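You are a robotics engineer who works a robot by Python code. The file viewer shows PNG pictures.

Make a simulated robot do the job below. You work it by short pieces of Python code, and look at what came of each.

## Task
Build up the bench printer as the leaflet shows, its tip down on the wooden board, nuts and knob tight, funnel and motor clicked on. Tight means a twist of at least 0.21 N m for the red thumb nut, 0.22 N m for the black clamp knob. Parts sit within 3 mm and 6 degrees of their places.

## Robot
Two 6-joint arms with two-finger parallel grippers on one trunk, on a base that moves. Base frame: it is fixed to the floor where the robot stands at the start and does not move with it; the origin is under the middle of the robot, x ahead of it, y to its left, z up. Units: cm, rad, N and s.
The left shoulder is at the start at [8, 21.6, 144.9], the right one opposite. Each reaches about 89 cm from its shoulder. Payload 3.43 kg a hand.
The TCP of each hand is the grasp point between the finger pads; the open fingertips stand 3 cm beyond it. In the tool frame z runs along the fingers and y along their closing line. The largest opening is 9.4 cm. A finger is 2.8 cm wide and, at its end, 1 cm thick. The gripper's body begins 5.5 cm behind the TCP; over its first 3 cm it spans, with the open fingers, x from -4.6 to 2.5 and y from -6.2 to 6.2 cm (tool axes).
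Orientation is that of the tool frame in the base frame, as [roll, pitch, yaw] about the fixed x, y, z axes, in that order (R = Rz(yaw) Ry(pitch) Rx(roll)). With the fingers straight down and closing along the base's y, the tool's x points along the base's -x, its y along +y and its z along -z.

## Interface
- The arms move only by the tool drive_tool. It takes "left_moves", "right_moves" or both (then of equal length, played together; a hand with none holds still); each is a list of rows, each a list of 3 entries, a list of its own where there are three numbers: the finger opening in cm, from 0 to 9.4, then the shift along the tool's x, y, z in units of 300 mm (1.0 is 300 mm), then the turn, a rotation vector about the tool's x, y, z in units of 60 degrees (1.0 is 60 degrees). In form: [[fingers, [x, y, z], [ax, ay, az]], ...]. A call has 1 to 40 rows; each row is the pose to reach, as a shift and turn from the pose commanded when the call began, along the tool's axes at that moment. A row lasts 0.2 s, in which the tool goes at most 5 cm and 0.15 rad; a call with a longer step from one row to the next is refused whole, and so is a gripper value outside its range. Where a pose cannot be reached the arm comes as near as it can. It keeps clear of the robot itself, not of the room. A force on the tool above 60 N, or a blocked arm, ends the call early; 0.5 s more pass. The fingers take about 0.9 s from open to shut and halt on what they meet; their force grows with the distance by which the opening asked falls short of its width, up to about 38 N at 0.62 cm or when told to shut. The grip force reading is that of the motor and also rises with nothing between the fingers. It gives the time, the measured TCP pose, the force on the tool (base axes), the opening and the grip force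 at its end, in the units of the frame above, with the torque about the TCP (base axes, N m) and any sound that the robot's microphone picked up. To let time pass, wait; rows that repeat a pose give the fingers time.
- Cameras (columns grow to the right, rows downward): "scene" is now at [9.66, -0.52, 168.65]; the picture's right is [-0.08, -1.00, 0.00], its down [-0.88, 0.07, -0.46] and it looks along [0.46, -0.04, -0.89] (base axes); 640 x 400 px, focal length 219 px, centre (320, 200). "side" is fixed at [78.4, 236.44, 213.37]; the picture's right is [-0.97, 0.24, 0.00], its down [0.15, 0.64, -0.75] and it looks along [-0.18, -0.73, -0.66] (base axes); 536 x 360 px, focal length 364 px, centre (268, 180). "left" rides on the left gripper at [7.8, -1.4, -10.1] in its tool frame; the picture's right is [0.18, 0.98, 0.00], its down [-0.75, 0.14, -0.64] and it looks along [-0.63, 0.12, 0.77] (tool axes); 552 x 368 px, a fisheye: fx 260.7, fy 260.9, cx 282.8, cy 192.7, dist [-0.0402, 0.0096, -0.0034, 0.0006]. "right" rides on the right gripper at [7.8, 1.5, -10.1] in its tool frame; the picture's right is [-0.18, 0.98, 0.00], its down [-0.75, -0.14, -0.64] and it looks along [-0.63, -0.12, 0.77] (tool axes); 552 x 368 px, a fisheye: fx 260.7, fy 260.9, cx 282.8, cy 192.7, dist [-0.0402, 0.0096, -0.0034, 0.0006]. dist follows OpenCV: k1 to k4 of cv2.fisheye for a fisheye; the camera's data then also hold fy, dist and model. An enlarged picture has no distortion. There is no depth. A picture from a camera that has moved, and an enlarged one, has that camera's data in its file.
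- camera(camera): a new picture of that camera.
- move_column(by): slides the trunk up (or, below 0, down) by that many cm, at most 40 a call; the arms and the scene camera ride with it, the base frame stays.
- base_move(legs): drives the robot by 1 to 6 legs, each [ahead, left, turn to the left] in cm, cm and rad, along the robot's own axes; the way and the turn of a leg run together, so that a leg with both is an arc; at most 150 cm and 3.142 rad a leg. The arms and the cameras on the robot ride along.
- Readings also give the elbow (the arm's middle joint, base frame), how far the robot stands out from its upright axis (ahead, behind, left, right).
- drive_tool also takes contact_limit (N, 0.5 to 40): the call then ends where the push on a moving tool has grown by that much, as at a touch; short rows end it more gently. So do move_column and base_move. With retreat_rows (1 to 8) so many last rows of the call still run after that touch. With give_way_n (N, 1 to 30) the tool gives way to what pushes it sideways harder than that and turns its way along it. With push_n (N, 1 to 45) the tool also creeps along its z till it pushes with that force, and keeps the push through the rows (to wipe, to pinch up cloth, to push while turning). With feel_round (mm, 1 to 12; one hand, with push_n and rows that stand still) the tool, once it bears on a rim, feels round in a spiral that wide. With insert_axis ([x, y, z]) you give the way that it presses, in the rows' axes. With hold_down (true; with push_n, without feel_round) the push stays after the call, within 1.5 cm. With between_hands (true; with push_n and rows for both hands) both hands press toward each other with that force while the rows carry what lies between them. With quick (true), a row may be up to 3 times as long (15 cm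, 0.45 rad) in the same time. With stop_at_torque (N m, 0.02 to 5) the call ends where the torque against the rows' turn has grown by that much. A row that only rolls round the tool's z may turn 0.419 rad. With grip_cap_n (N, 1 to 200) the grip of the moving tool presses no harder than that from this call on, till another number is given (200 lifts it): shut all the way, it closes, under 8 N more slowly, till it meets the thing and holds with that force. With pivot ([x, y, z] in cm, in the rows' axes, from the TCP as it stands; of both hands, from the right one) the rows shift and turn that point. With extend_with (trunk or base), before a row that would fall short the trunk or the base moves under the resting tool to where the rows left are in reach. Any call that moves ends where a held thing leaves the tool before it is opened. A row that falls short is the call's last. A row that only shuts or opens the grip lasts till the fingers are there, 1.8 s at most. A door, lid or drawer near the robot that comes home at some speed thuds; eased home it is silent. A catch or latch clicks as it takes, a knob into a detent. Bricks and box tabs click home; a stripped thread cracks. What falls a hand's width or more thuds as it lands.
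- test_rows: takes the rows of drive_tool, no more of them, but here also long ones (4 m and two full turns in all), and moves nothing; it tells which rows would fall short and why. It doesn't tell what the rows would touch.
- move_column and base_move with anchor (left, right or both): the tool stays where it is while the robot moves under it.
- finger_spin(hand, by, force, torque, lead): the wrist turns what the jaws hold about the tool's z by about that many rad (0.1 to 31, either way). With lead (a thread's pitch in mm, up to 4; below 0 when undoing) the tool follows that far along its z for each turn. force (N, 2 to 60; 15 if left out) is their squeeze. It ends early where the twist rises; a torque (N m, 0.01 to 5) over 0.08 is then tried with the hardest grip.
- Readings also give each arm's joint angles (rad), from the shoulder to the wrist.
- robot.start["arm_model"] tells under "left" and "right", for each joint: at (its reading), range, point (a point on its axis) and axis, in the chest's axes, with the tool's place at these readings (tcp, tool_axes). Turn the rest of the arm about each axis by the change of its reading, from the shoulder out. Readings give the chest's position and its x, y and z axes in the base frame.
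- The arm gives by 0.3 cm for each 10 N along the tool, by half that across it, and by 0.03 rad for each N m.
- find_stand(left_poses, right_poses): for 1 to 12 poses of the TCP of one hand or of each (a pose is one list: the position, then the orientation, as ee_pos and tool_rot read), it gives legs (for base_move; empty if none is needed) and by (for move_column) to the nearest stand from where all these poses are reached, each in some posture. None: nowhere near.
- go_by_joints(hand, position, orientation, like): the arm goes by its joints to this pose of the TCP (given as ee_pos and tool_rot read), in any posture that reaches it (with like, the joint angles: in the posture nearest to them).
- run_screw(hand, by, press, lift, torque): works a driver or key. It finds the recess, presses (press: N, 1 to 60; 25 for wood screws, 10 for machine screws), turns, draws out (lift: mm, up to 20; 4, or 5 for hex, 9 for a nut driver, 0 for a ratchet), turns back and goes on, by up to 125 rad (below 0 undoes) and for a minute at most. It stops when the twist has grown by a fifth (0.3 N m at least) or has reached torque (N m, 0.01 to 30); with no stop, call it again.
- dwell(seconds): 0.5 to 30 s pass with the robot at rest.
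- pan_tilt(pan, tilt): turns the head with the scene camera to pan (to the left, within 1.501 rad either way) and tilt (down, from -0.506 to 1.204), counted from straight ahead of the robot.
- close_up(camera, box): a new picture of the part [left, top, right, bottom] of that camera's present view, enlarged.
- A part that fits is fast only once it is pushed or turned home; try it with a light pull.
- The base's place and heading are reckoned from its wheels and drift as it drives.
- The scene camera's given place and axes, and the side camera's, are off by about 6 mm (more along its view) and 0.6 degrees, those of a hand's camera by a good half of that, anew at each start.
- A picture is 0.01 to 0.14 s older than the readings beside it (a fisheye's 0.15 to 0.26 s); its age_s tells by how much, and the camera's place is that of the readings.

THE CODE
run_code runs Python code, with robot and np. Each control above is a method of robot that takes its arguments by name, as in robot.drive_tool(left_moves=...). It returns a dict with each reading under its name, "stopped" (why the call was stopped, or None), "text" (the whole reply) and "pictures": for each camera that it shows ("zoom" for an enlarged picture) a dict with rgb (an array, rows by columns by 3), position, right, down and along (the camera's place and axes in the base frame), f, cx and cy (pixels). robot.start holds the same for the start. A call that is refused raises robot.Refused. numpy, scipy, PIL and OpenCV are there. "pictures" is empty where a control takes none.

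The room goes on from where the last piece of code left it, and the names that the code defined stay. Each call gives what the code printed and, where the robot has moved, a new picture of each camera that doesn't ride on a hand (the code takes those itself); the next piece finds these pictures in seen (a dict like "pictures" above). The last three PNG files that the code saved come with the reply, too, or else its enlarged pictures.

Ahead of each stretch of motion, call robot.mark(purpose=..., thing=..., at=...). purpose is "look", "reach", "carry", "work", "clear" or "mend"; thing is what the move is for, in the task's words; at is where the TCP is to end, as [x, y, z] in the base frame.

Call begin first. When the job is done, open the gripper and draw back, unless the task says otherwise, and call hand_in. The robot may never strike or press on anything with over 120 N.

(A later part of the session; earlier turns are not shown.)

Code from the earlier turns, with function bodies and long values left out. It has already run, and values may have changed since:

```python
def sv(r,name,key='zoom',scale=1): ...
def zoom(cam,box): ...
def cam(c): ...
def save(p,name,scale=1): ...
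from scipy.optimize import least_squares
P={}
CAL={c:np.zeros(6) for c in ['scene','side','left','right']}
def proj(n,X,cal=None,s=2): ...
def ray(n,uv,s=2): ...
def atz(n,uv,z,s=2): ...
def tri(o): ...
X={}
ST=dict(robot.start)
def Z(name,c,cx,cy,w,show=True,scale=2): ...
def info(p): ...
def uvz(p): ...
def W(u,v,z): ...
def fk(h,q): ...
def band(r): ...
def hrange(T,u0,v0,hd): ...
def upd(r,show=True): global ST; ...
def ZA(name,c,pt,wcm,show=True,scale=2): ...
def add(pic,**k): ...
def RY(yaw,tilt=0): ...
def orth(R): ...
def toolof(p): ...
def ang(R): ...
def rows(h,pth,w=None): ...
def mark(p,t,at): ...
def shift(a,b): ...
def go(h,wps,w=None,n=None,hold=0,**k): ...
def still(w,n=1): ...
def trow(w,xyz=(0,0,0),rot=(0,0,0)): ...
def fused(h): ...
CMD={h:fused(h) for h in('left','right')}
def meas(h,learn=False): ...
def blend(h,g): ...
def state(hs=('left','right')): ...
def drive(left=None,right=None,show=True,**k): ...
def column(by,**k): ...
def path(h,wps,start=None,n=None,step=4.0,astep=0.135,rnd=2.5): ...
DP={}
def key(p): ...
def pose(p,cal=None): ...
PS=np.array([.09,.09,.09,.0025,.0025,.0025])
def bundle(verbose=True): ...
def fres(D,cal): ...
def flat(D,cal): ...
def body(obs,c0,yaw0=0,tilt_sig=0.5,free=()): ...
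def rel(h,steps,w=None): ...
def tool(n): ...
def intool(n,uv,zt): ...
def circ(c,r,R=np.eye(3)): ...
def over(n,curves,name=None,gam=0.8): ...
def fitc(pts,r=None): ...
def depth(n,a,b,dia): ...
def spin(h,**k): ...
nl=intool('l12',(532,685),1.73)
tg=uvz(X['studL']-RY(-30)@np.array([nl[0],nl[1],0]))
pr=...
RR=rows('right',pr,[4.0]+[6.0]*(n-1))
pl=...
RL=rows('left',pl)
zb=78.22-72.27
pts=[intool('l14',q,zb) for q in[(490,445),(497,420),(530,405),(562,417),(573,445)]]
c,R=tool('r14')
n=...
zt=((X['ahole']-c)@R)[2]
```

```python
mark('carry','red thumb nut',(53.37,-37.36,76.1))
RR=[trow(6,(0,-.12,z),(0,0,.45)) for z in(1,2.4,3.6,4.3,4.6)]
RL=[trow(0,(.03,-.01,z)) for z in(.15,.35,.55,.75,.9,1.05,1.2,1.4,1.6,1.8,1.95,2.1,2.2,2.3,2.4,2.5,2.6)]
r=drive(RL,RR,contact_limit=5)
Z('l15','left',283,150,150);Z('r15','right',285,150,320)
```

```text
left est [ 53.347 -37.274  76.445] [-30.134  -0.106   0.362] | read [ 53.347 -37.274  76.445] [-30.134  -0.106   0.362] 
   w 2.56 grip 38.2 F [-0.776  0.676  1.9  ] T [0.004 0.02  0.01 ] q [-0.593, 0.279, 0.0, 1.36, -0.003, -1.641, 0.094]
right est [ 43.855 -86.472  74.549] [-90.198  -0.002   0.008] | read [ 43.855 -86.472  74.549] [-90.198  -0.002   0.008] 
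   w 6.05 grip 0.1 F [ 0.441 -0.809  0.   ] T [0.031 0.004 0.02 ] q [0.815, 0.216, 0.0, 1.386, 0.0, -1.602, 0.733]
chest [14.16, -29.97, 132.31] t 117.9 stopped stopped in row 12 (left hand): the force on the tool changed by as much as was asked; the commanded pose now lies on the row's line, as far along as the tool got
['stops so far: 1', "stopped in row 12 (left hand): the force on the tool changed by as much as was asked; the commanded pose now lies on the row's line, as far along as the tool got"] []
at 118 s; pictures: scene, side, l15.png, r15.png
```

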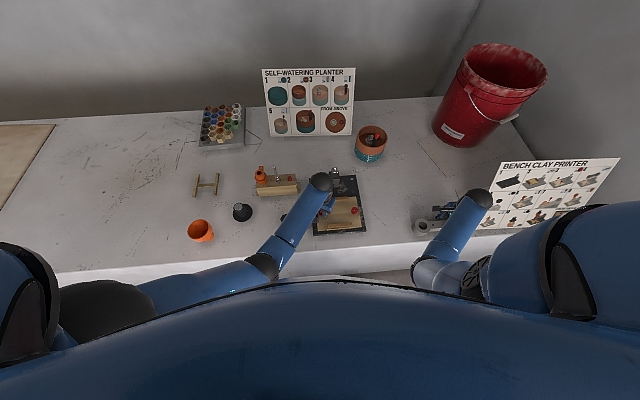

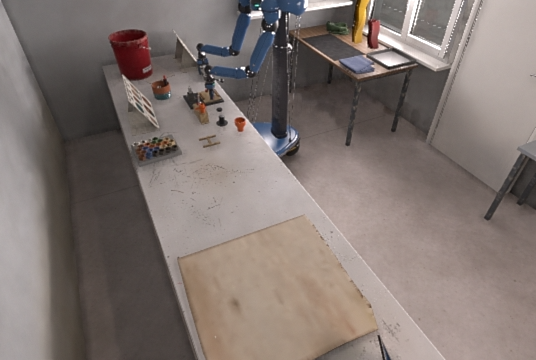

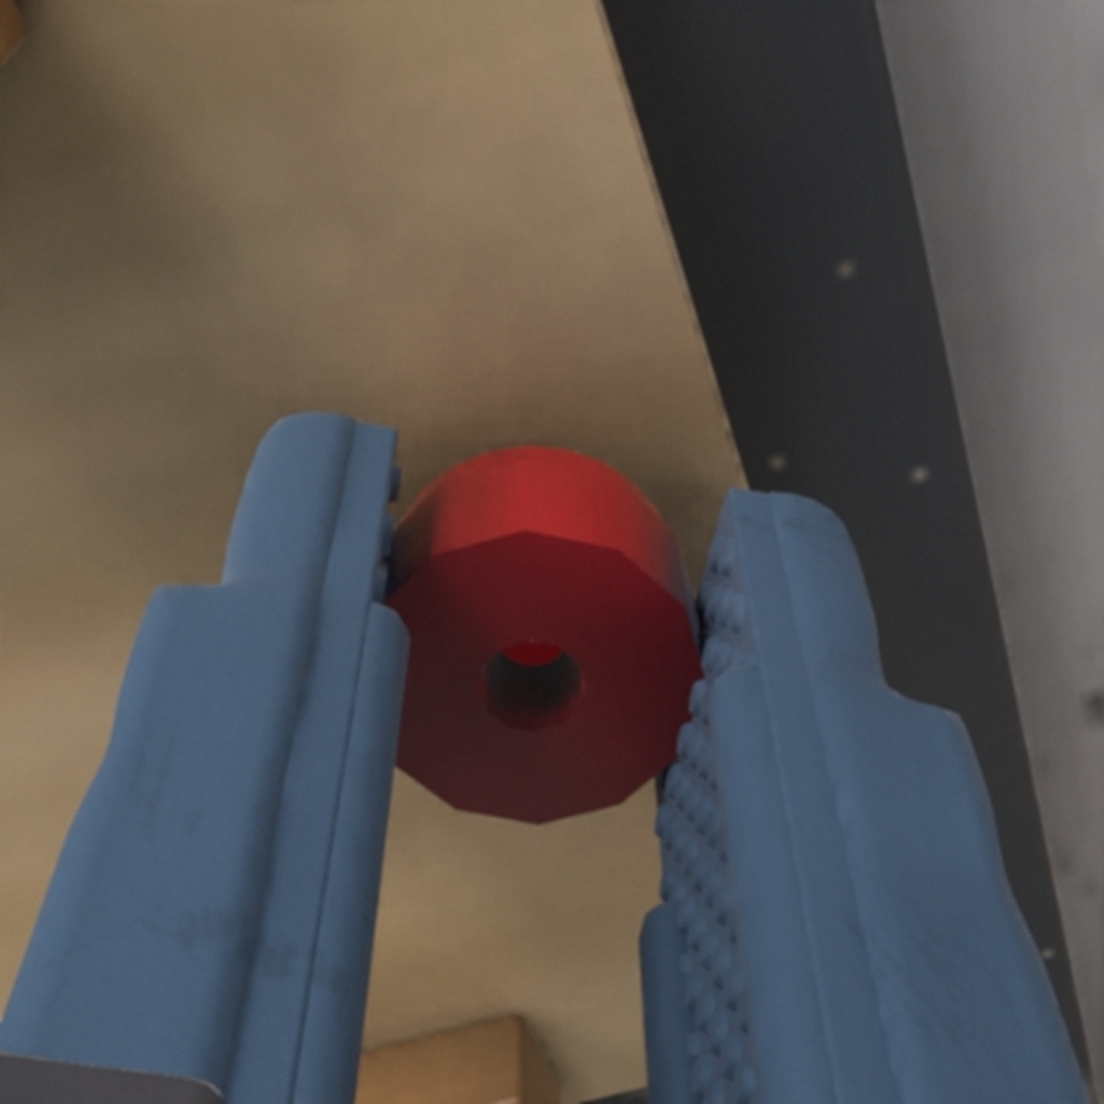

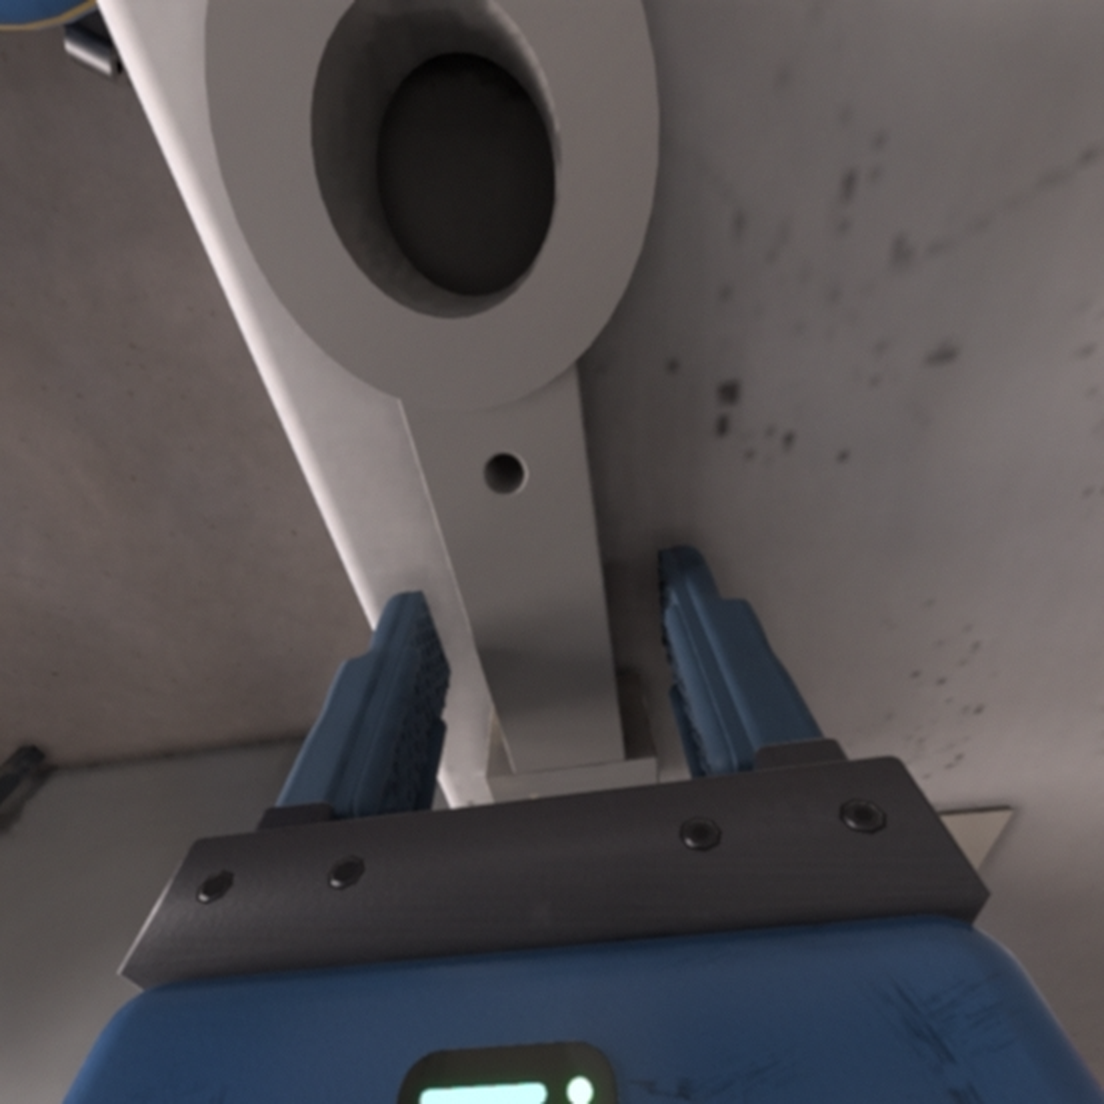

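```python
print([intool('r15',q,0.8) for q in[(401,402),(578,362),(514,772),(625,758),(506,473)]])
mark('reach','grey printer arm',(43.9,-86.45,74.55))
drive(right=still(0))
mark('work','red thumb nut',(53.37,-37.36,75.8))
r=spin('left',by=30,force=15,torque=0.3,lead=1.25)
Z('l16','left',283,150,150);Z('r16','right',285,150,320);ZA('s16','scene',W(53,-22.5,71.5),14)
```

```text
[array([ 6.116, -1.582,  0.8  ]), array([6.158, 1.62 , 0.8  ]), array([-3.651, -1.611,  0.8  ]), array([-3.65 ,  1.589,  0.8  ]), array([ 4.572, -0.003,  0.8  ])]
right est [ 43.842 -86.475  74.549] [-90.214   0.001   0.022] | read [ 43.805 -86.483  74.55 ] [-90.262   0.008   0.063] 
   w 3.17 grip 37.8 F [ 0.293 -0.062 -0.8  ] T [ 0.405 -0.066 -0.01 ] q [0.817, 0.216, 0.0, 1.386, 0.0, -1.6, 0.731]
chest [14.14, -29.98, 132.31] t 119.1 stopped None
['stops so far: 1'] ['left_mean force: [-2.65, -0.24, 1.1]', 'right_mean force: [0.01, 0.13, 0.24]']
left est [ 53.469 -37.376  75.707] [ 7.245 -0.164  0.202] | read [ 53.469 -37.376  75.707] [ 7.245 -0.164  0.202] 
   w 3.97 grip 0.1 F [ 0.329 -0.377  2.4  ] T [0.014 0.017 0.04 ] q [-0.59, 0.284, 0.0, 1.328, 0.0, -1.616, 0.744]
chest [14.2, -29.96, 132.31] t 185.8 stopped the twist at the wrist rose to the torque asked for
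['stops so far: 1', 'fingers rolled: 25.412', 'strokes: 11', 'stopped: the twist at the wrist rose to the torque asked for'] ['left_mean force: [-0.15, -0.03, 0.76]', 'right_mean force: [-0.19, 0.42, 0.1]']
at 186 s; pictures: scene, side, l16.png, r16.png, s16.png
```

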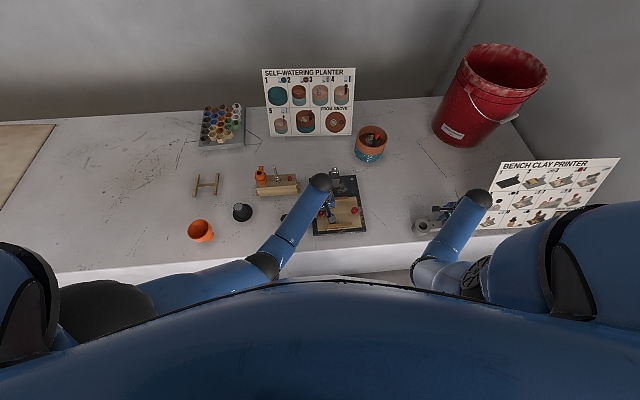

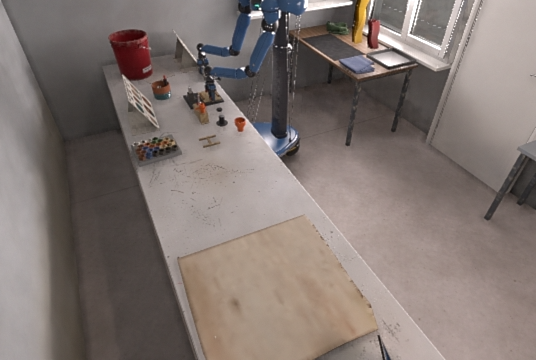

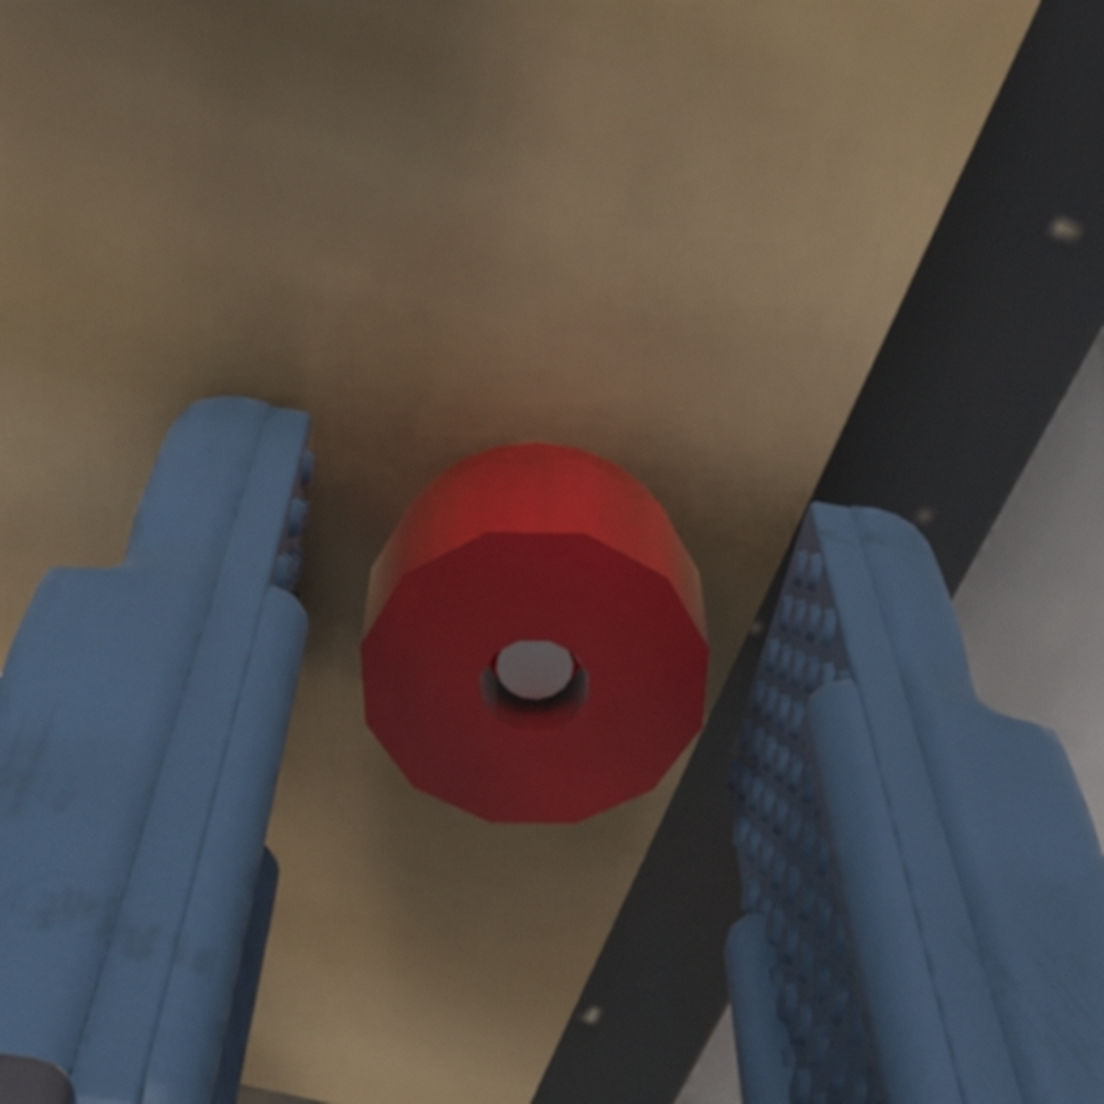

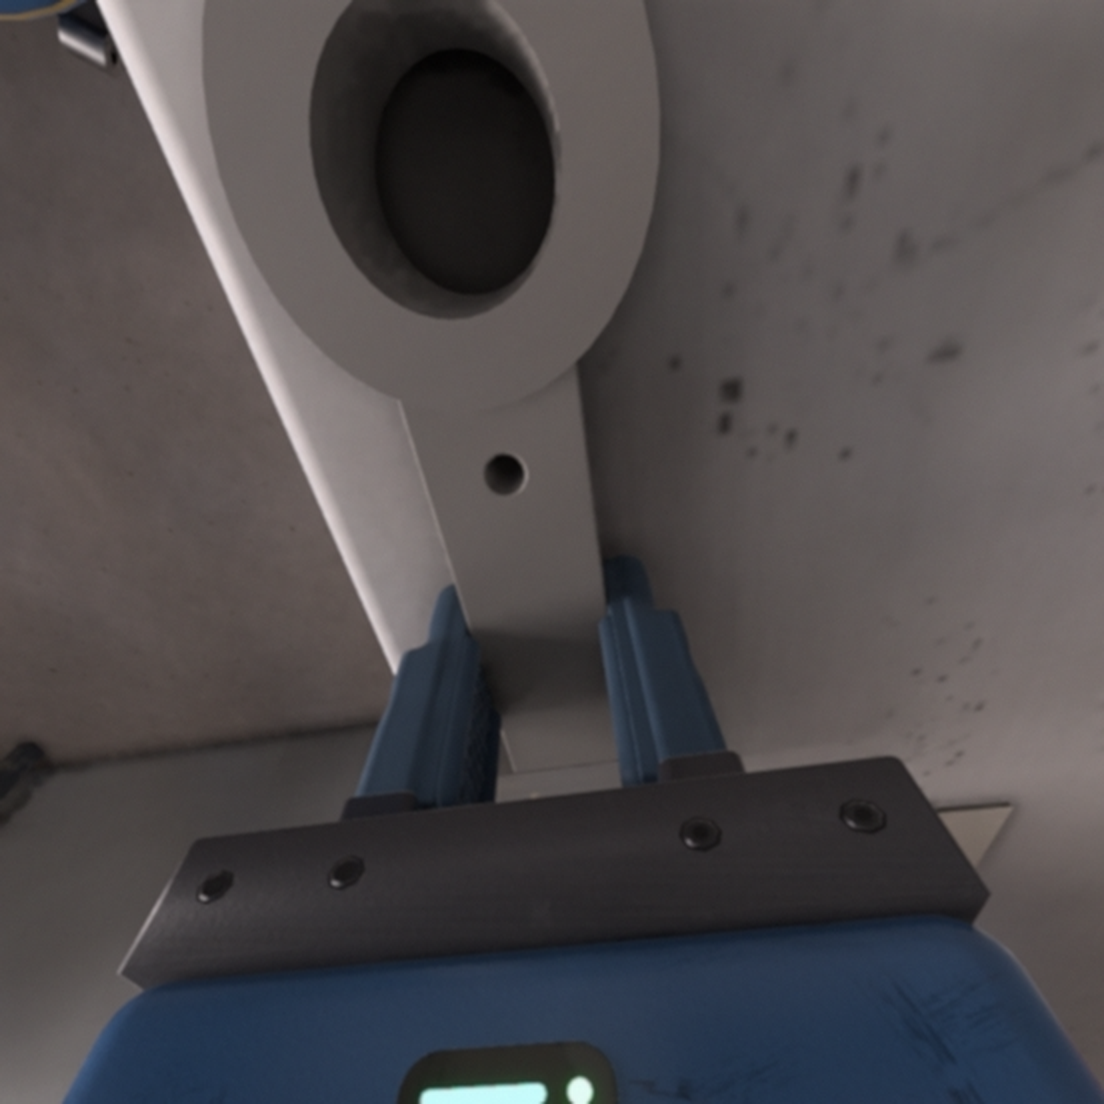

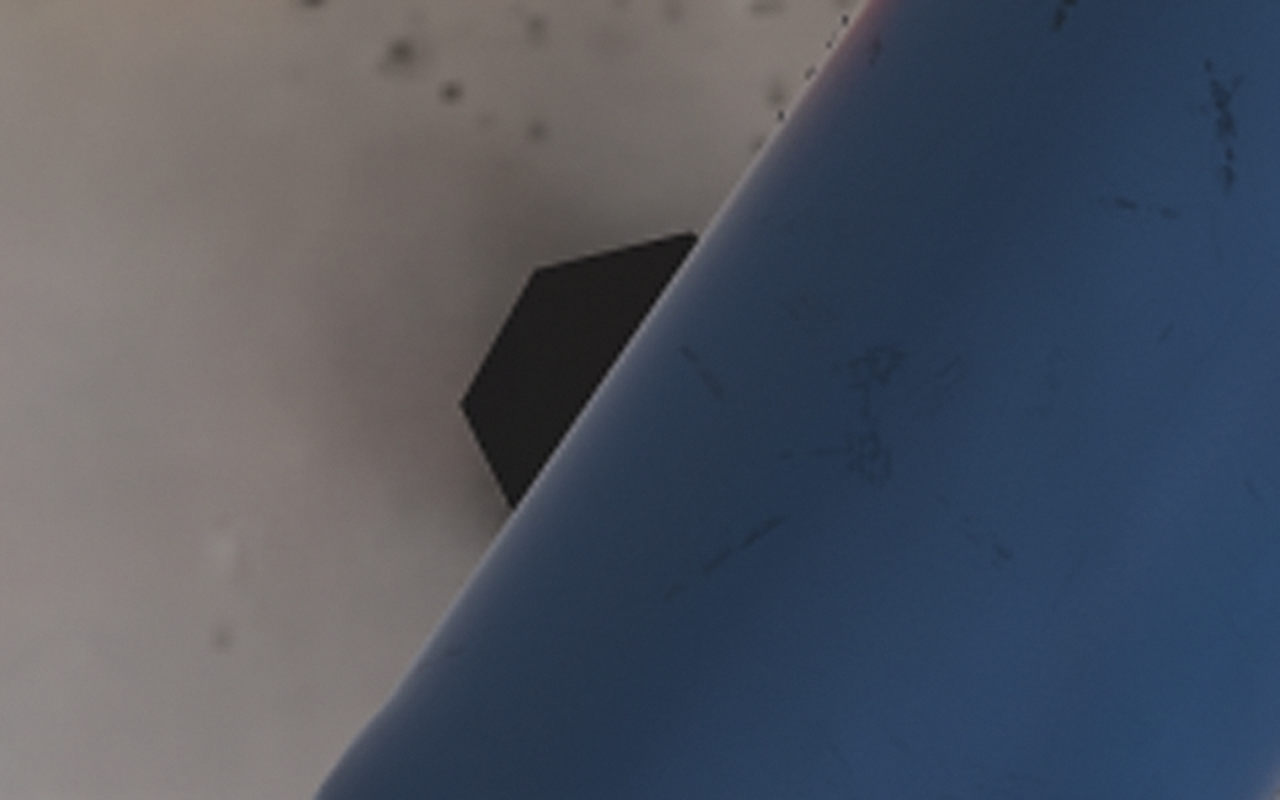

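```python
add('s_col',cFL=(671,154),cNL=(707,238),cNR=(811,213),kFL=(579,242),kNL=(647,397),kNR=(834,354))
add('d_base',cFR=(245,163),cFL=(258,186),cNL=(318,178),cNR=(301,152),kFR=(228,247),kFL=(256,290),kNL=(360,270))
add('s1_base',cFL=(679,12),cNL=(683,68),cNR=(753,66),cFR=(745,8),kFL=(644,48),kNL=(654,150),kNR=(776,143),kFR=(763,40))
bundle(['cFL','cNL','cNR','cFR','kFL','kNL','kNR','kFR','cstud','knob','studL','studR','sp1'])
A=[]
for uv in[(795,692),(826,634),(891,618),(942,657),(894,760),(826,751)]:
    d=uvz(atz('s1_rack',uv,X['knob'][2])-X['knob']);A.append(np.degrees(np.arctan2(d[1],d[0])));print(np.hypot(*d[:2]),A[-1]%(360/7))
print(uvz(atz('s16',(459,404),71.6)),uvz(atz('s1_rack',(795,692),71.6)))
state(['right'])
print([intool('r16',q,0.8) for q in[(400,403),(578,363),(514,772),(506,474)]])
```

```text
scene [ 0.232  0.085 -0.89 ] [-0.237 -0.17  -0.685]
side [ 0.019  0.066 -0.183] [-0.084  0.152 -0.094]
left [0.079 0.094 0.509] [ 0.389  0.153 -0.114]
right [-0.172  0.097 -0.329] [-0.023  0.074 -0.185]
odo [ 0.288 -0.731  0.003] [-0.001  0.001 -0.47 ]
fing [-0.04   0.099  0.003] [0. 0. 0.]
bFR [80.475  4.387 72.174] {'s_left': 3.4, 'l1_board': 3.7}
knob [ 52.991 -22.558  71.617] {}
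cstud [ 68.319 -44.413  83.91 ] {}
studL [ 53.368 -37.356  73.815] {}
studR [ 53.313 -51.341  73.804] {}
aNL [ 41.461 -90.     73.938] {'r_arm': 3.2}
sp1 [ 66.619 -37.617  71.511] {}
cFL [ 69.491 -43.356  82.234] {}
cNL [ 67.193 -43.234  82.246] {}
cNR [ 67.155 -45.586  82.253] {}
kFL [ 70.471 -42.349  78.353] {}
kNL [ 66.21  -42.255  78.353] {}
kNR [ 66.149 -46.563  78.326] {}
cFR [ 69.45  -45.612  82.237] {}
kFR [ 70.437 -46.655  78.257] {}
2.359761111040703 36.40694224765632
2.3472513386772107 35.199047572465986
2.3681197817248947 34.404104229202005
2.3825398184808484 32.958677838466556
2.4831927116295285 40.47184199851688
2.4011125412081213 40.15913108877413
[ 53.115 -20.155  71.6  ] [ 53.087 -20.198  71.6  ]
right est [ 43.842 -86.475  74.549] [-90.214   0.001   0.022] | read [ 43.833 -86.482  74.509] [-90.333   0.572   0.09 ] 
   w 3.17 grip 38.1 F [0.327 1.055 0.3  ] T [-0.446 -0.028 -0.01 ] q [0.813, 0.213, 0.0, 1.391, -0.005, -1.597, 0.733]
chest [14.2, -29.96, 132.31] t 185.8 stopped the twist at the wrist rose to the torque asked for
['stops so far: 1', 'fingers rolled: 25.412', 'strokes: 11', 'stopped: the twist at the wrist rose to the torque asked for'] ['left_mean force: [-0.15, -0.03, 0.76]', 'right_mean force: [-0.19, 0.42, 0.1]']
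[array([ 6.106, -1.606,  0.8  ]), array([6.146, 1.618, 0.8  ]), array([-3.652, -1.612,  0.8  ]), array([ 4.555, -0.008,  0.8  ])]
at 186 s; pictures: none, as the robot has not moved
```

```python
pr=path('right',[((43.84,-86.47,78),RY(-90.2)),((48,-80,84),None),((59,-59,90),RY(-12)),((62.17,-47.5,90.2),RY(-0.2)),((62.17,-44.42,90.0),RY(-0.2)),((62.17,-44.42,89.3),RY(-0.2))],rnd=1.5)
n=len(pr[1]);RR=rows('right',pr)
pl=path('left',[((53.45,-37.37,79.3),RY(7)),((53,-24,79.5),None),((52.99,-22.44,77),RY(-3.7))],rnd=1.5,n=11)
RL=rows('left',pl,[4,5]+[7.2]*9);RL+=[RL[-1]]*(n-len(RL))
t=robot.test_rows(left_moves=RL,right_moves=RR)['text'];print(t,n)
if t.startswith('every'):
    mark('carry','grey printer arm',(62.17,-44.42,83.1));drive(RL,RR)
    Z('r17','right',285,150,320);Z('l17','left',283,140,170,show=False);ZA('d17','side',W(65,-44.4,84),20);ZA('s17','scene',W(60,-44.4,82),34)
```

```text
right hand would fall short: row 10, 11, 12, 13, 14, 15, 16 (row 10: joint 5 at its end (1 is at the shoulder); short by 1.1 cm and 0.052 rad; another posture of the arm reaches the last pose; with extend_with the robot looks for a place from which the rows are in reach) 19
at 186 s; pictures: scene, side
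```

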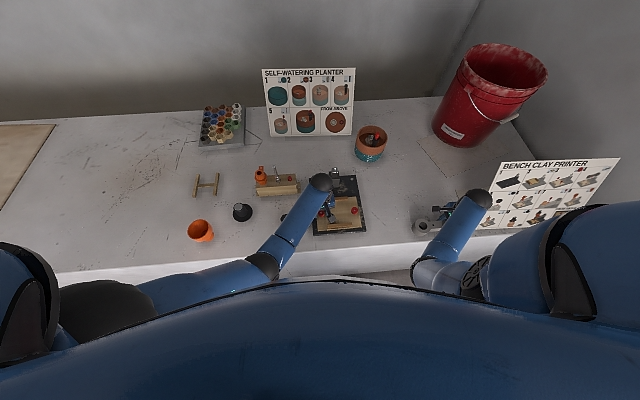

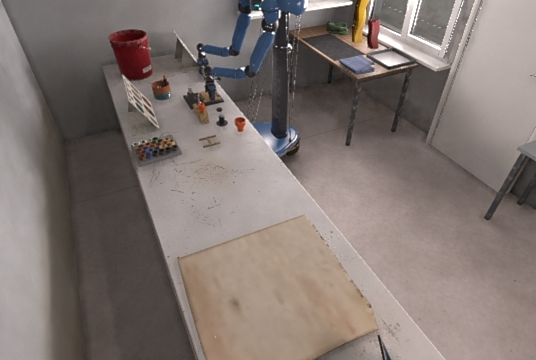

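```python
mark('carry','grey printer arm',(62.17,-44.42,83.1))
column(7.2)
pr=path('right',[((48,-80,85),None),((59,-59,90.3),RY(-12)),((62.17,-47.5,90.4),RY(-0.2)),((62.17,-44.42,90.1),RY(-0.2)),((62.17,-44.42,89.2),RY(-0.2))],rnd=1.5)
n=len(pr[1]);RR=rows('right',pr)
pl=path('left',[((57,-20,90),None),((63,-13.9,92),RY(-80)),((68.47,-13.92,91),RY(-90)),((68.47,-13.92,89.5),RY(-90))],rnd=2,n=n)
RL=rows('left',pl,5.8);n=max(n,len(RL));RR+=[RR[-1]]*(n-len(RR))
t=robot.test_rows(left_moves=RL,right_moves=RR)['text'];print(t,n)
Z('r17a','right',285,150,320)
if t.startswith('every') and abs(ST['right_gripper_width']-3.17)<0.2:
    drive(RL,RR)
    Z('r17','right',285,150,320);ZA('d17','side',W(65,-44.4,84),20);ZA('s17','scene',W(60,-44.4,82),34)
```

```text
left est [ 53.476 -37.364  82.893] [ 7.253 -0.159  0.208] | read [ 53.492 -37.337  82.86 ] [ 7.271 -0.147  0.222] 
   w 3.97 grip 0.0 F [ 0.267 -0.67  -0.1  ] T [-0.006  0.022  0.04 ] q [-0.59, 0.284, 0.0, 1.33, 0.0, -1.616, 0.745]
right est [ 43.893 -86.492  81.697] [-90.205   0.011   0.01 ] | read [ 44.01  -86.533  81.575] [-90.184   0.034  -0.017] 
   w 3.17 grip 38.1 F [ 0.468 -0.202 -3.8  ] T [-0.061  0.003  0.01 ] q [0.815, 0.216, 0.0, 1.384, 0.0, -1.599, 0.733]
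chest [14.35, -29.99, 139.62] t 187.3 stopped None
['stops so far: 1'] []
every row is in reach 18
left est [ 68.474 -13.907  89.528] [-89.955   0.092   0.101] | read [ 68.477 -13.895  89.557] [-89.91    0.184   0.202] 
   w 5.73 grip 0.0 F [-0.46 -0.72  0.3 ] T [-0.008  0.012 -0.01 ] q [-0.028, 0.483, 0.0, 1.234, 0.002, -1.714, -1.515]
right est [ 62.226 -44.395  89.365] [-0.233 -0.004  0.133] | read [ 62.282 -44.371  89.53 ] [-0.265 -0.007  0.265] 
   w 3.17 grip 37.9 F [ 0.397  0.427 -3.   ] T [-0.003 -0.061  0.   ] q [-0.23, 0.36, 0.0, 1.424, 0.005, -1.782, 0.208]
chest [14.35, -29.93, 139.59] t 191.7 stopped None
['stops so far: 1'] []
at 192 s; pictures: scene, side, r17.png, d17.png, s17.png
```

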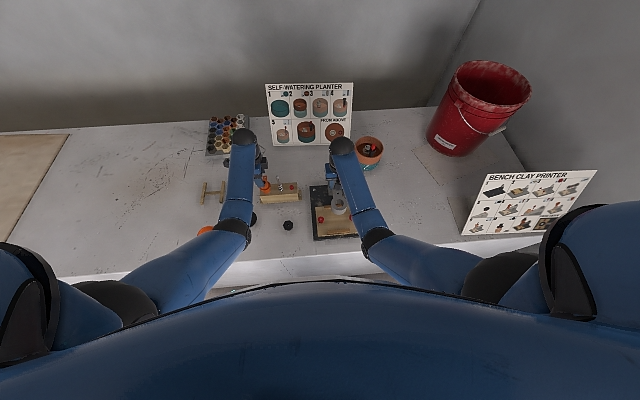

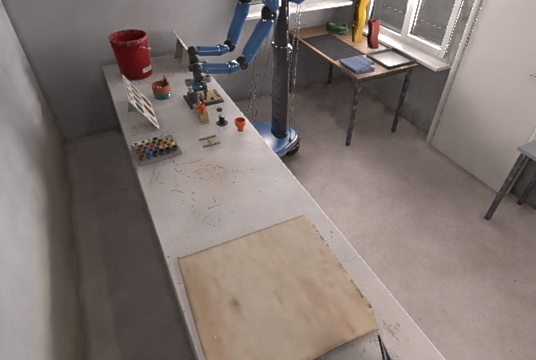

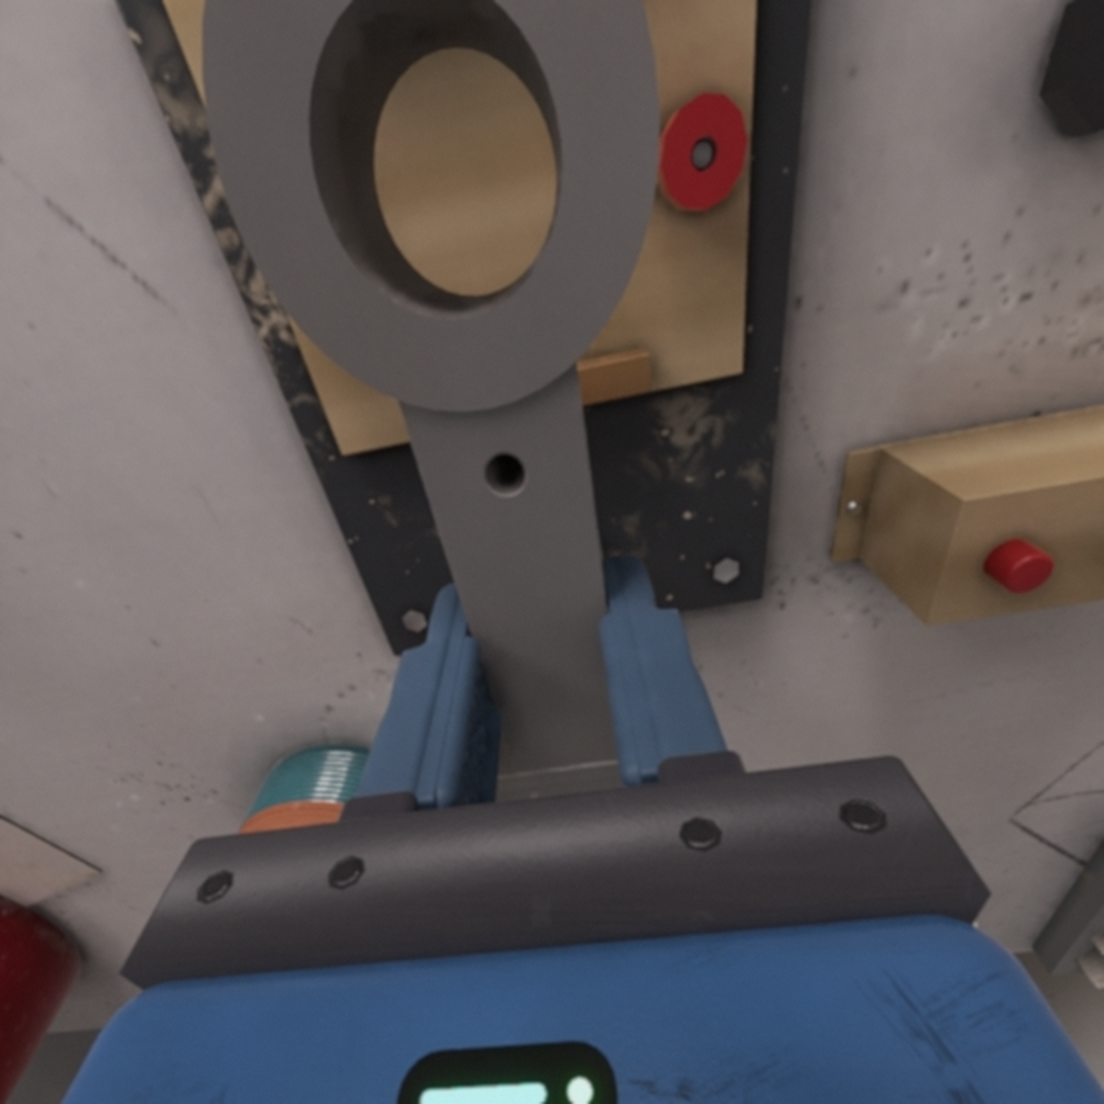

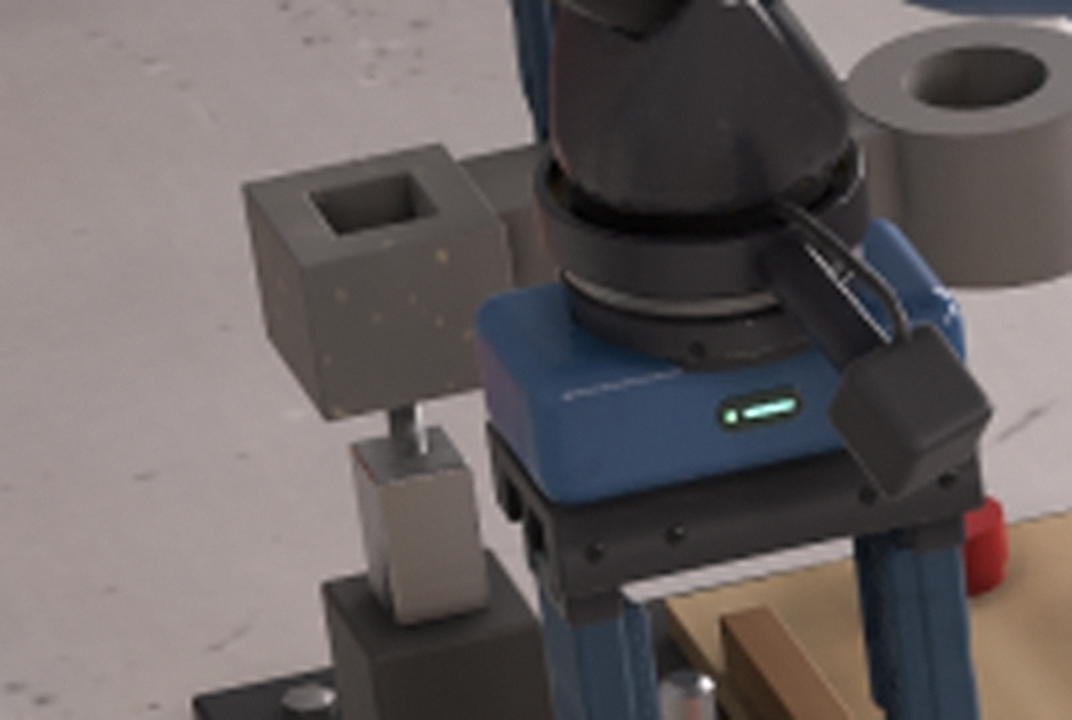

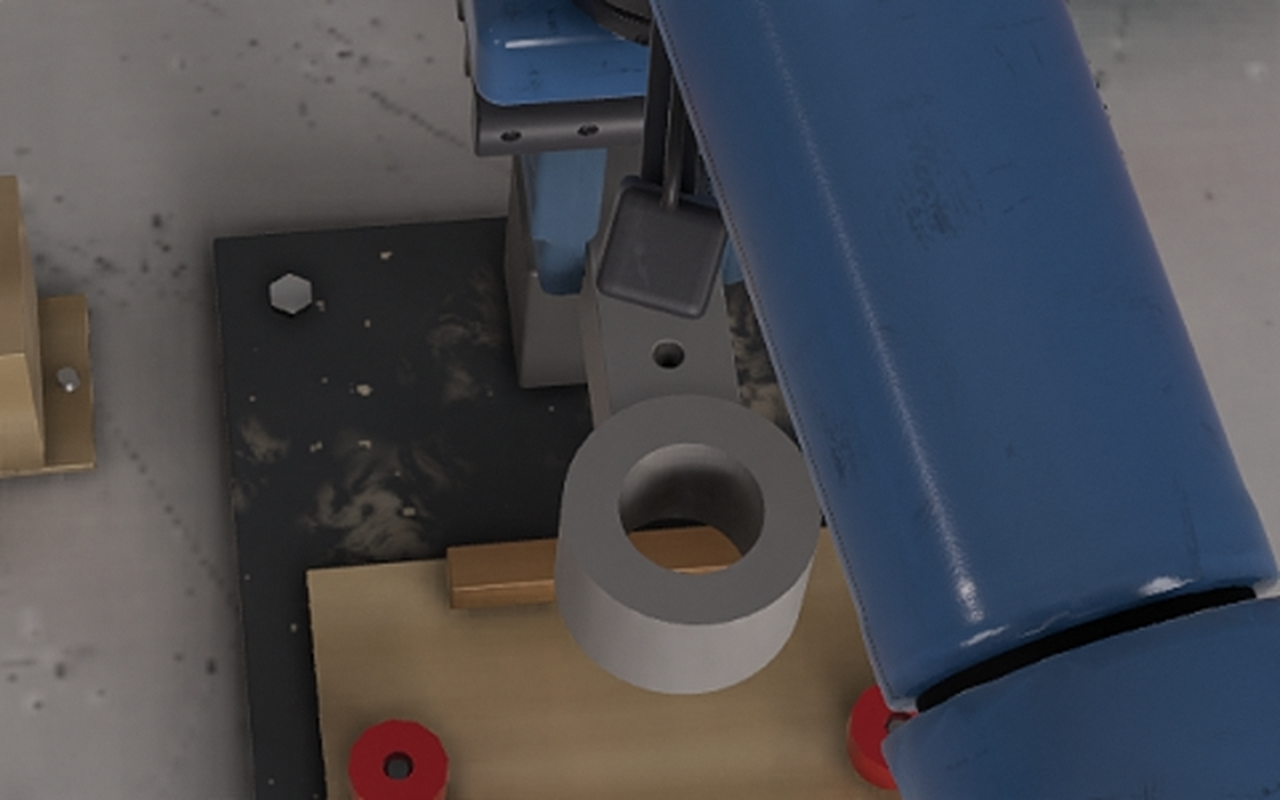

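```python
def resect(n,**o):
    k=key(P[n]);add(n,**o)
    def f(e):
        cal=dict(CAL);cal[k]=e
        return np.r_[np.concatenate([(proj(n,X[a],cal)-uv)/1.3 for a,uv in o.items()]),e/PS/(0.6 if k[0]=='scene' else 1.3)]
    s=least_squares(f,np.zeros(6),loss='soft_l1',f_scale=2,x_scale=PS);DP[k]=s.x;print(n,uvz(s.x[:3]),np.degrees(s.x[3:]),'res',np.round(s.fun[:-6]*1.3,1))
    if k[0] in CMD: c,R=tool(n);print('  tool',uvz(c),ang(R))
resect('r17',studL=(703,154),boltL=(726,571.5),boltR=(414.5,621),sp1=(688,515),sp11=(669,597),sp8=(750,329),rNR=(962,501),rFR=(929,624),pin=(1025,572))
resect('s17',studL=(399,768),boltL=(291,293),sp1=(364,389),sp11=(386,255),sp8=(293,628))
c,R=tool('r17');h=intool('r17',(505.5,475.5),0.8);print(h,'square centre',uvz(c+R@np.array([h[0]-10.72,0,4.7])))
print([np.round(proj('d17',X[n])-uv,1) for n,uv in dict(cFR=(351,444),cFL=(381,484),cNL=(473,469),kFR=(321,582),kFL=(373,660)).items()])
b=body([('r17',(-10.72,0,-0.06),(505.5,475.5)),('s17',(-10.72,0,-.06),(668,354)),('s17',(-15,0,0),(691.5,508.5)),('d17',(-15,0,0),(976,76)),('d17',(2.42,-2.42,0),(242,185)),('d17',(2.42,2.42,0),(301,266)),('d17',(-2.42,-2.42,0),(441,145)),('d17',(-2.42,2.42,0),(502,222))],(68.3,-44.4,88.5),tilt_sig=0.3)
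print('post',uvz(sum(X[n] for n in['cFL','cNL','cNR','cFR'])/4),uvz(X['cstud']))
```

```text
r17 [ 0.014  0.018 -0.051] [0.097 0.05  0.111] res [-0.7  1.2  0.5 -1.6 -0.1 -0.5 -0.4 -0.1  0.8 -0.7 -0.3  0.2  0.6 -0.9 -4.4  0.1  3.   1.3]
  tool [ 62.263 -44.395  89.444] [-0.199  0.014  0.316]
s17 [-0.004  0.003 -0.   ] [ 0.01   0.002 -0.005] res [-0.8  1.5 -0.1 -0.2  0.  -0.1 -0.3  0.2  1.4 -1.5]
[ 4.53  -0.023  0.8  ] square centre [ 68.455 -44.39   84.745]
[array([ 0.7, -0.9]), array([-3.6, -1. ]), array([-1.5, -3.8]), array([2.1, 1.5]), array([-0.1, -3.5])]
body [ 68.378 -44.36   88.743   0.327   0.46   -0.054] res [ 1.3 -2.3  0.9 -0.9  0.9 -1.7 -1.8  1.8  1.9 -1.2  1.2 -0.  -0.3 -2.1 -1.   2.1  1.6  2.3 -0. ]
post [ 68.322 -44.447  82.242] [ 68.319 -44.413  83.91 ]
at 192 s; pictures: none, as the robot has not moved
```

```python
mark('carry','grey printer arm',(62.15,-44.45,83.1))
r=drive(right=rel('right',[(-.07,-.08,-z) for z in(.4,.9,1.4,1.85,2.15,2.35,2.55,2.75,3,3.4,3.9,4.4,4.9,5.4,5.8,6.05,6.25,6.4,6.55,6.7)]),contact_limit=7)
ZA('d18','side',W(65,-44.4,81),20);Z('r18','right',285,150,320);Z('l18','left',283,140,200)
```

```text
right est [ 62.117 -44.335  83.091] [-0.305  0.34   0.139] | read [ 62.117 -44.335  83.091] [-0.305  0.34   0.139] 
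   w 3.17 grip 38.3 F [ 3.157 -0.058 -4.2  ] T [-0.012 -0.151  0.   ] q [-0.23, 0.354, 0.0, 1.23, 0.0, -1.58, 0.209]
chest [14.36, -29.93, 139.58] t 196.4 stopped stopped in row 20 (right hand): the force on the tool changed by as much as was asked; the commanded pose now lies on the row's line, as far along as the tool got
['stops so far: 1', "stopped in row 20 (right hand): the force on the tool changed by as much as was asked; the commanded pose now lies on the row's line, as far along as the tool got"] []
at 196 s; pictures: scene, side, d18.png, r18.png, l18.png
```

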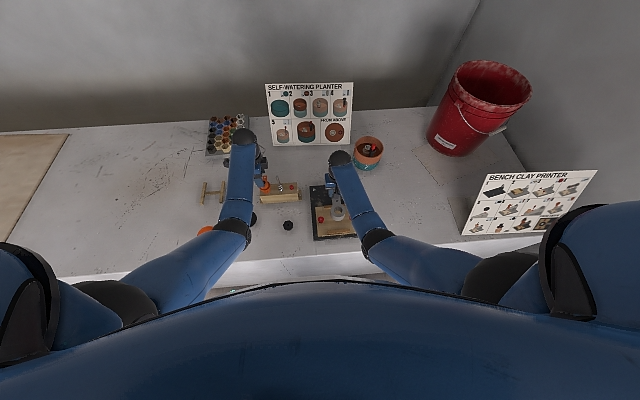

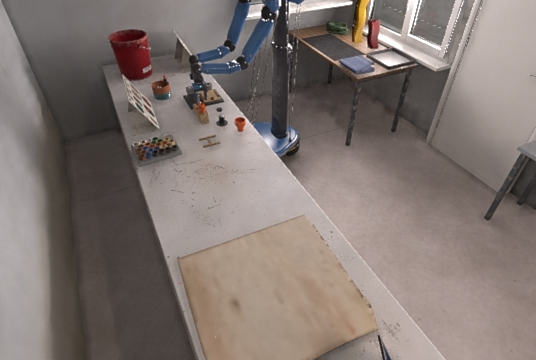

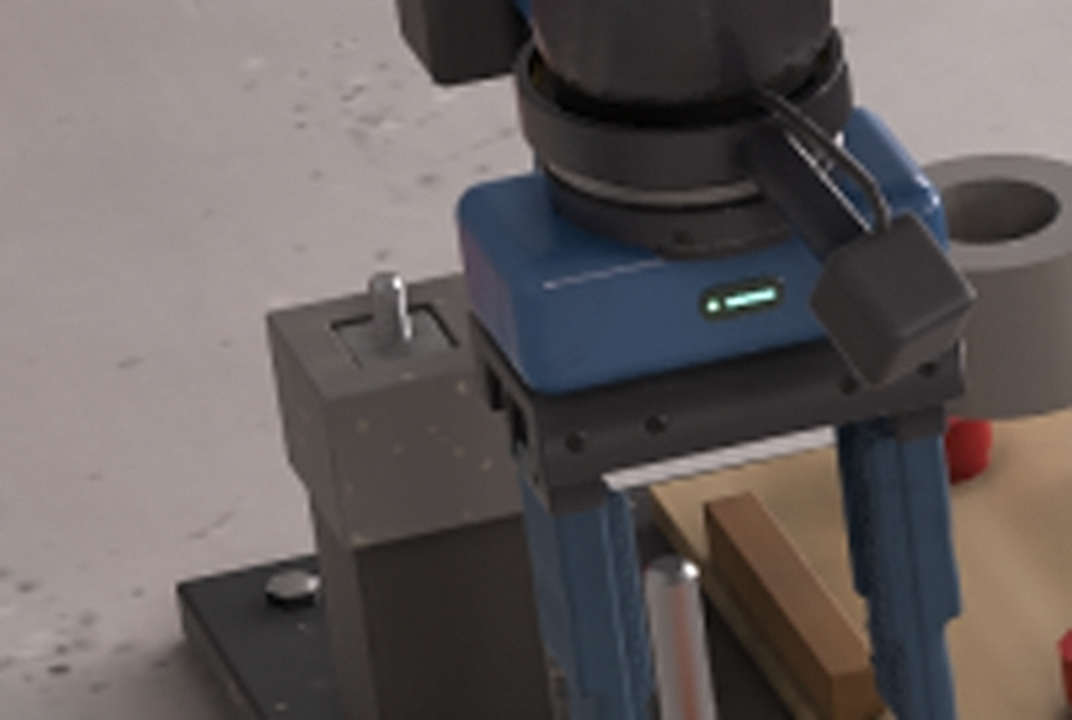

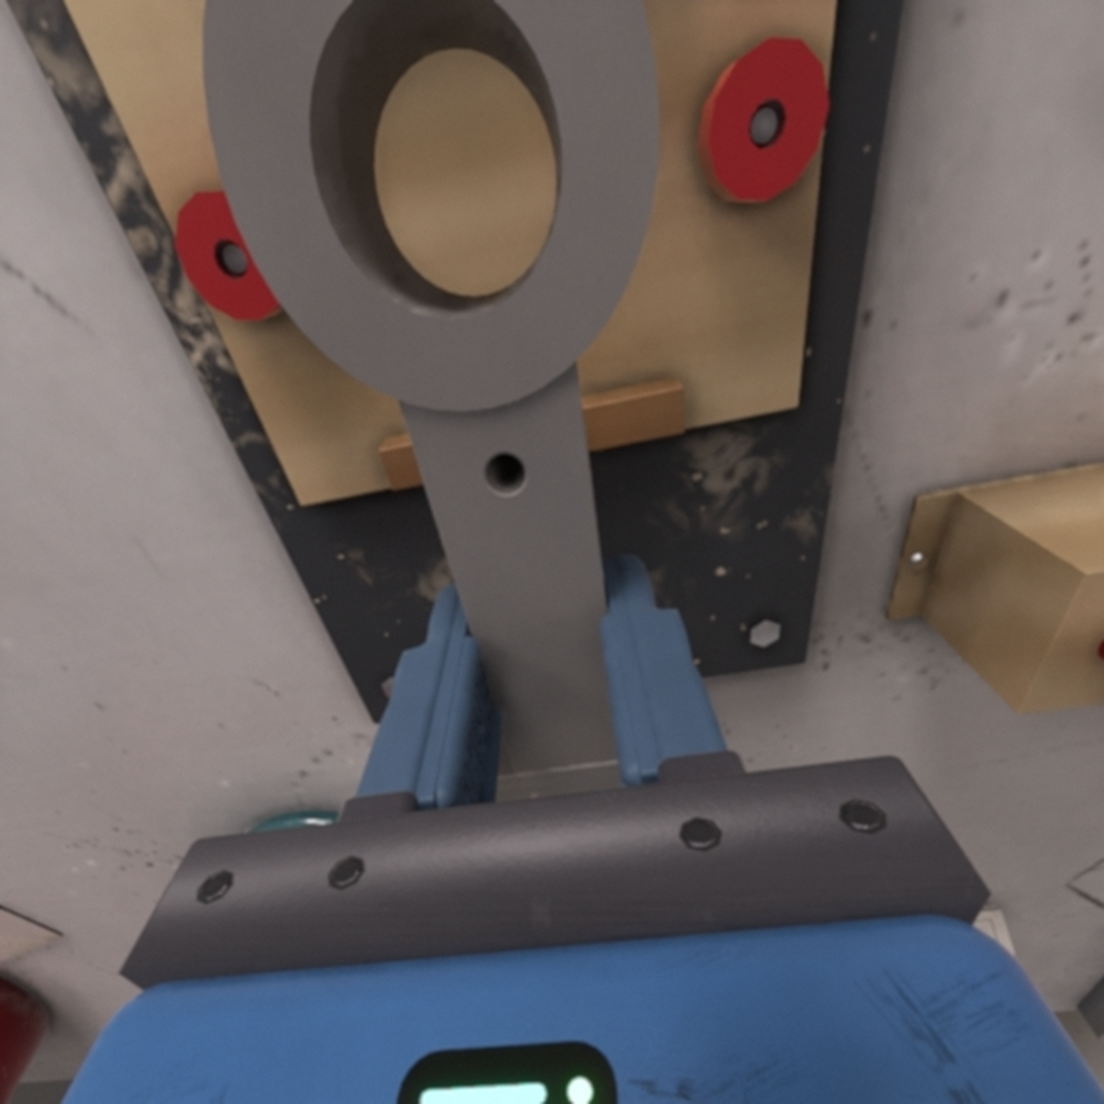

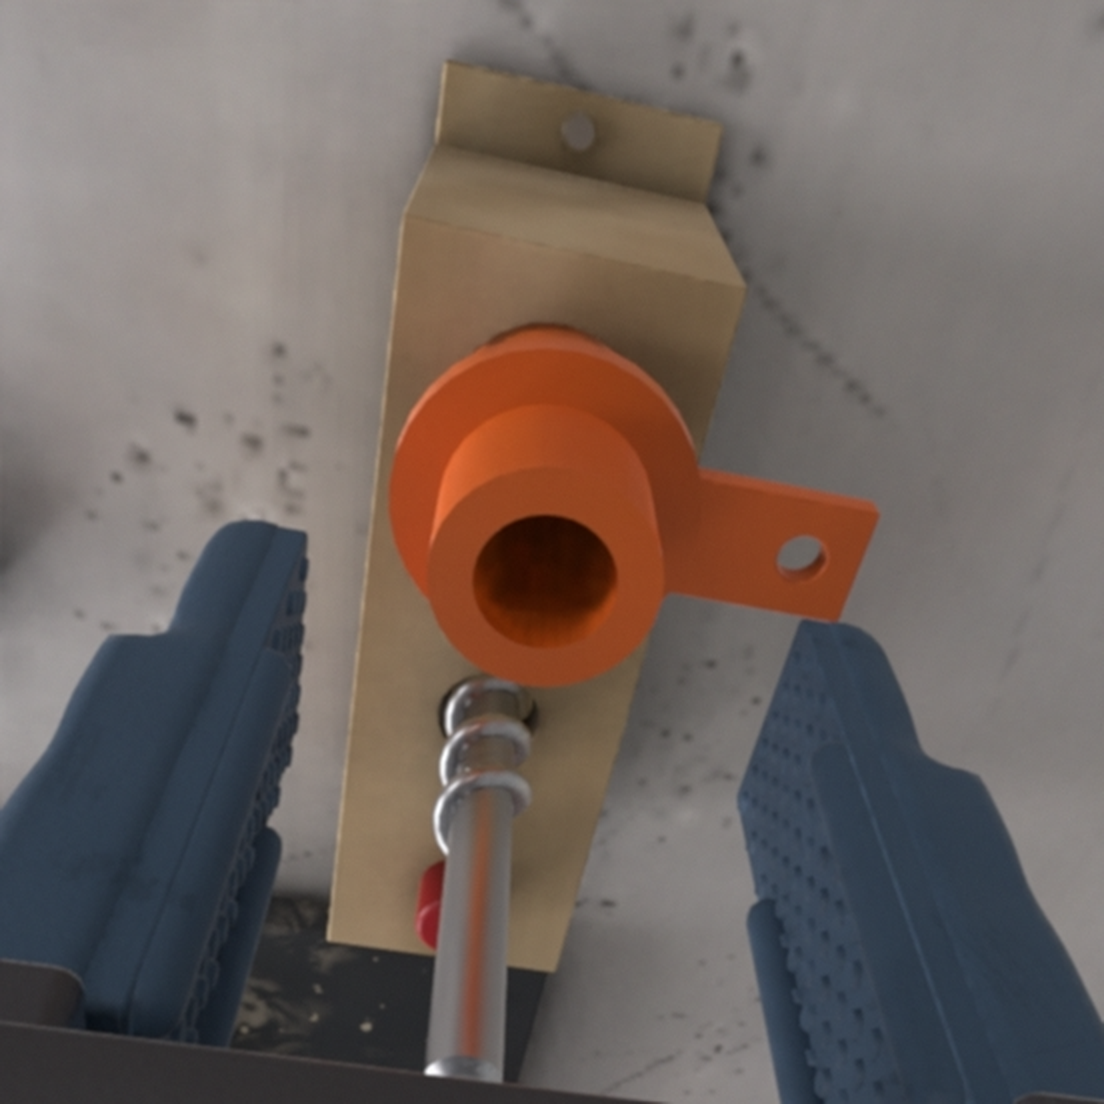

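```python
resect('r18',studL=(765,125.5),studR=(234,259),boltL=(765.5,634),sp1=(721,571),sp8=(809,352),rNR=(1084,575))
c,R=tool('r18');ring=uvz(c+R@np.array([8.83,0,0.75]));print('ring',ring,'mid',uvz(X['studL']+X['studR'])/2)
if abs(ring[1]+44.35)<0.15:
    mark('clear','grey printer arm',(62.12,-44.35,83.1));drive(right=still(7.2),show=False)
    mark('reach','black clamp knob',(52.99,-22.44,73.3))
    go('right',[((62.12,-44.35,87.6),RY(-0.3)),((57,-35,87),None),((52.99,-23,80),RY(-3.7)),((52.99,-22.44,76.5),RY(-3.7))],rnd=1.5)
    Z('r19','right',285,150,190);ZA('s19','scene',W(60,-44.4,82),34)
```

```text
r18 [ 0.077 -0.047 -0.157] [-0.002 -0.158 -0.045] res [-0.4 -0.4  1.2 -0.3 -0.5 -0.1 -0.5  0.8 -0.7  0.7  0.5 -0.3]
  tool [ 62.192 -44.42   83.008] [-0.32   0.49   0.096]
ring [ 53.369 -44.369  82.182] mid [ 53.341 -44.348  73.809]
right est [ 52.998 -22.591  76.615] [-3.646 -0.037 -0.06 ] | read [ 53.007 -22.743  76.73 ] [-3.591 -0.075 -0.119] 
   w 7.17 grip 0.2 F [-0.978  0.208 -0.9  ] T [0.   0.   0.01] q [-0.721, 0.457, 0.0, 0.86, 0.0, -1.321, 0.756]
chest [14.3, -29.93, 139.59] t 200.6 stopped None
['stops so far: 1'] []
at 201 s; pictures: scene, side, r19.png, s19.png
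```

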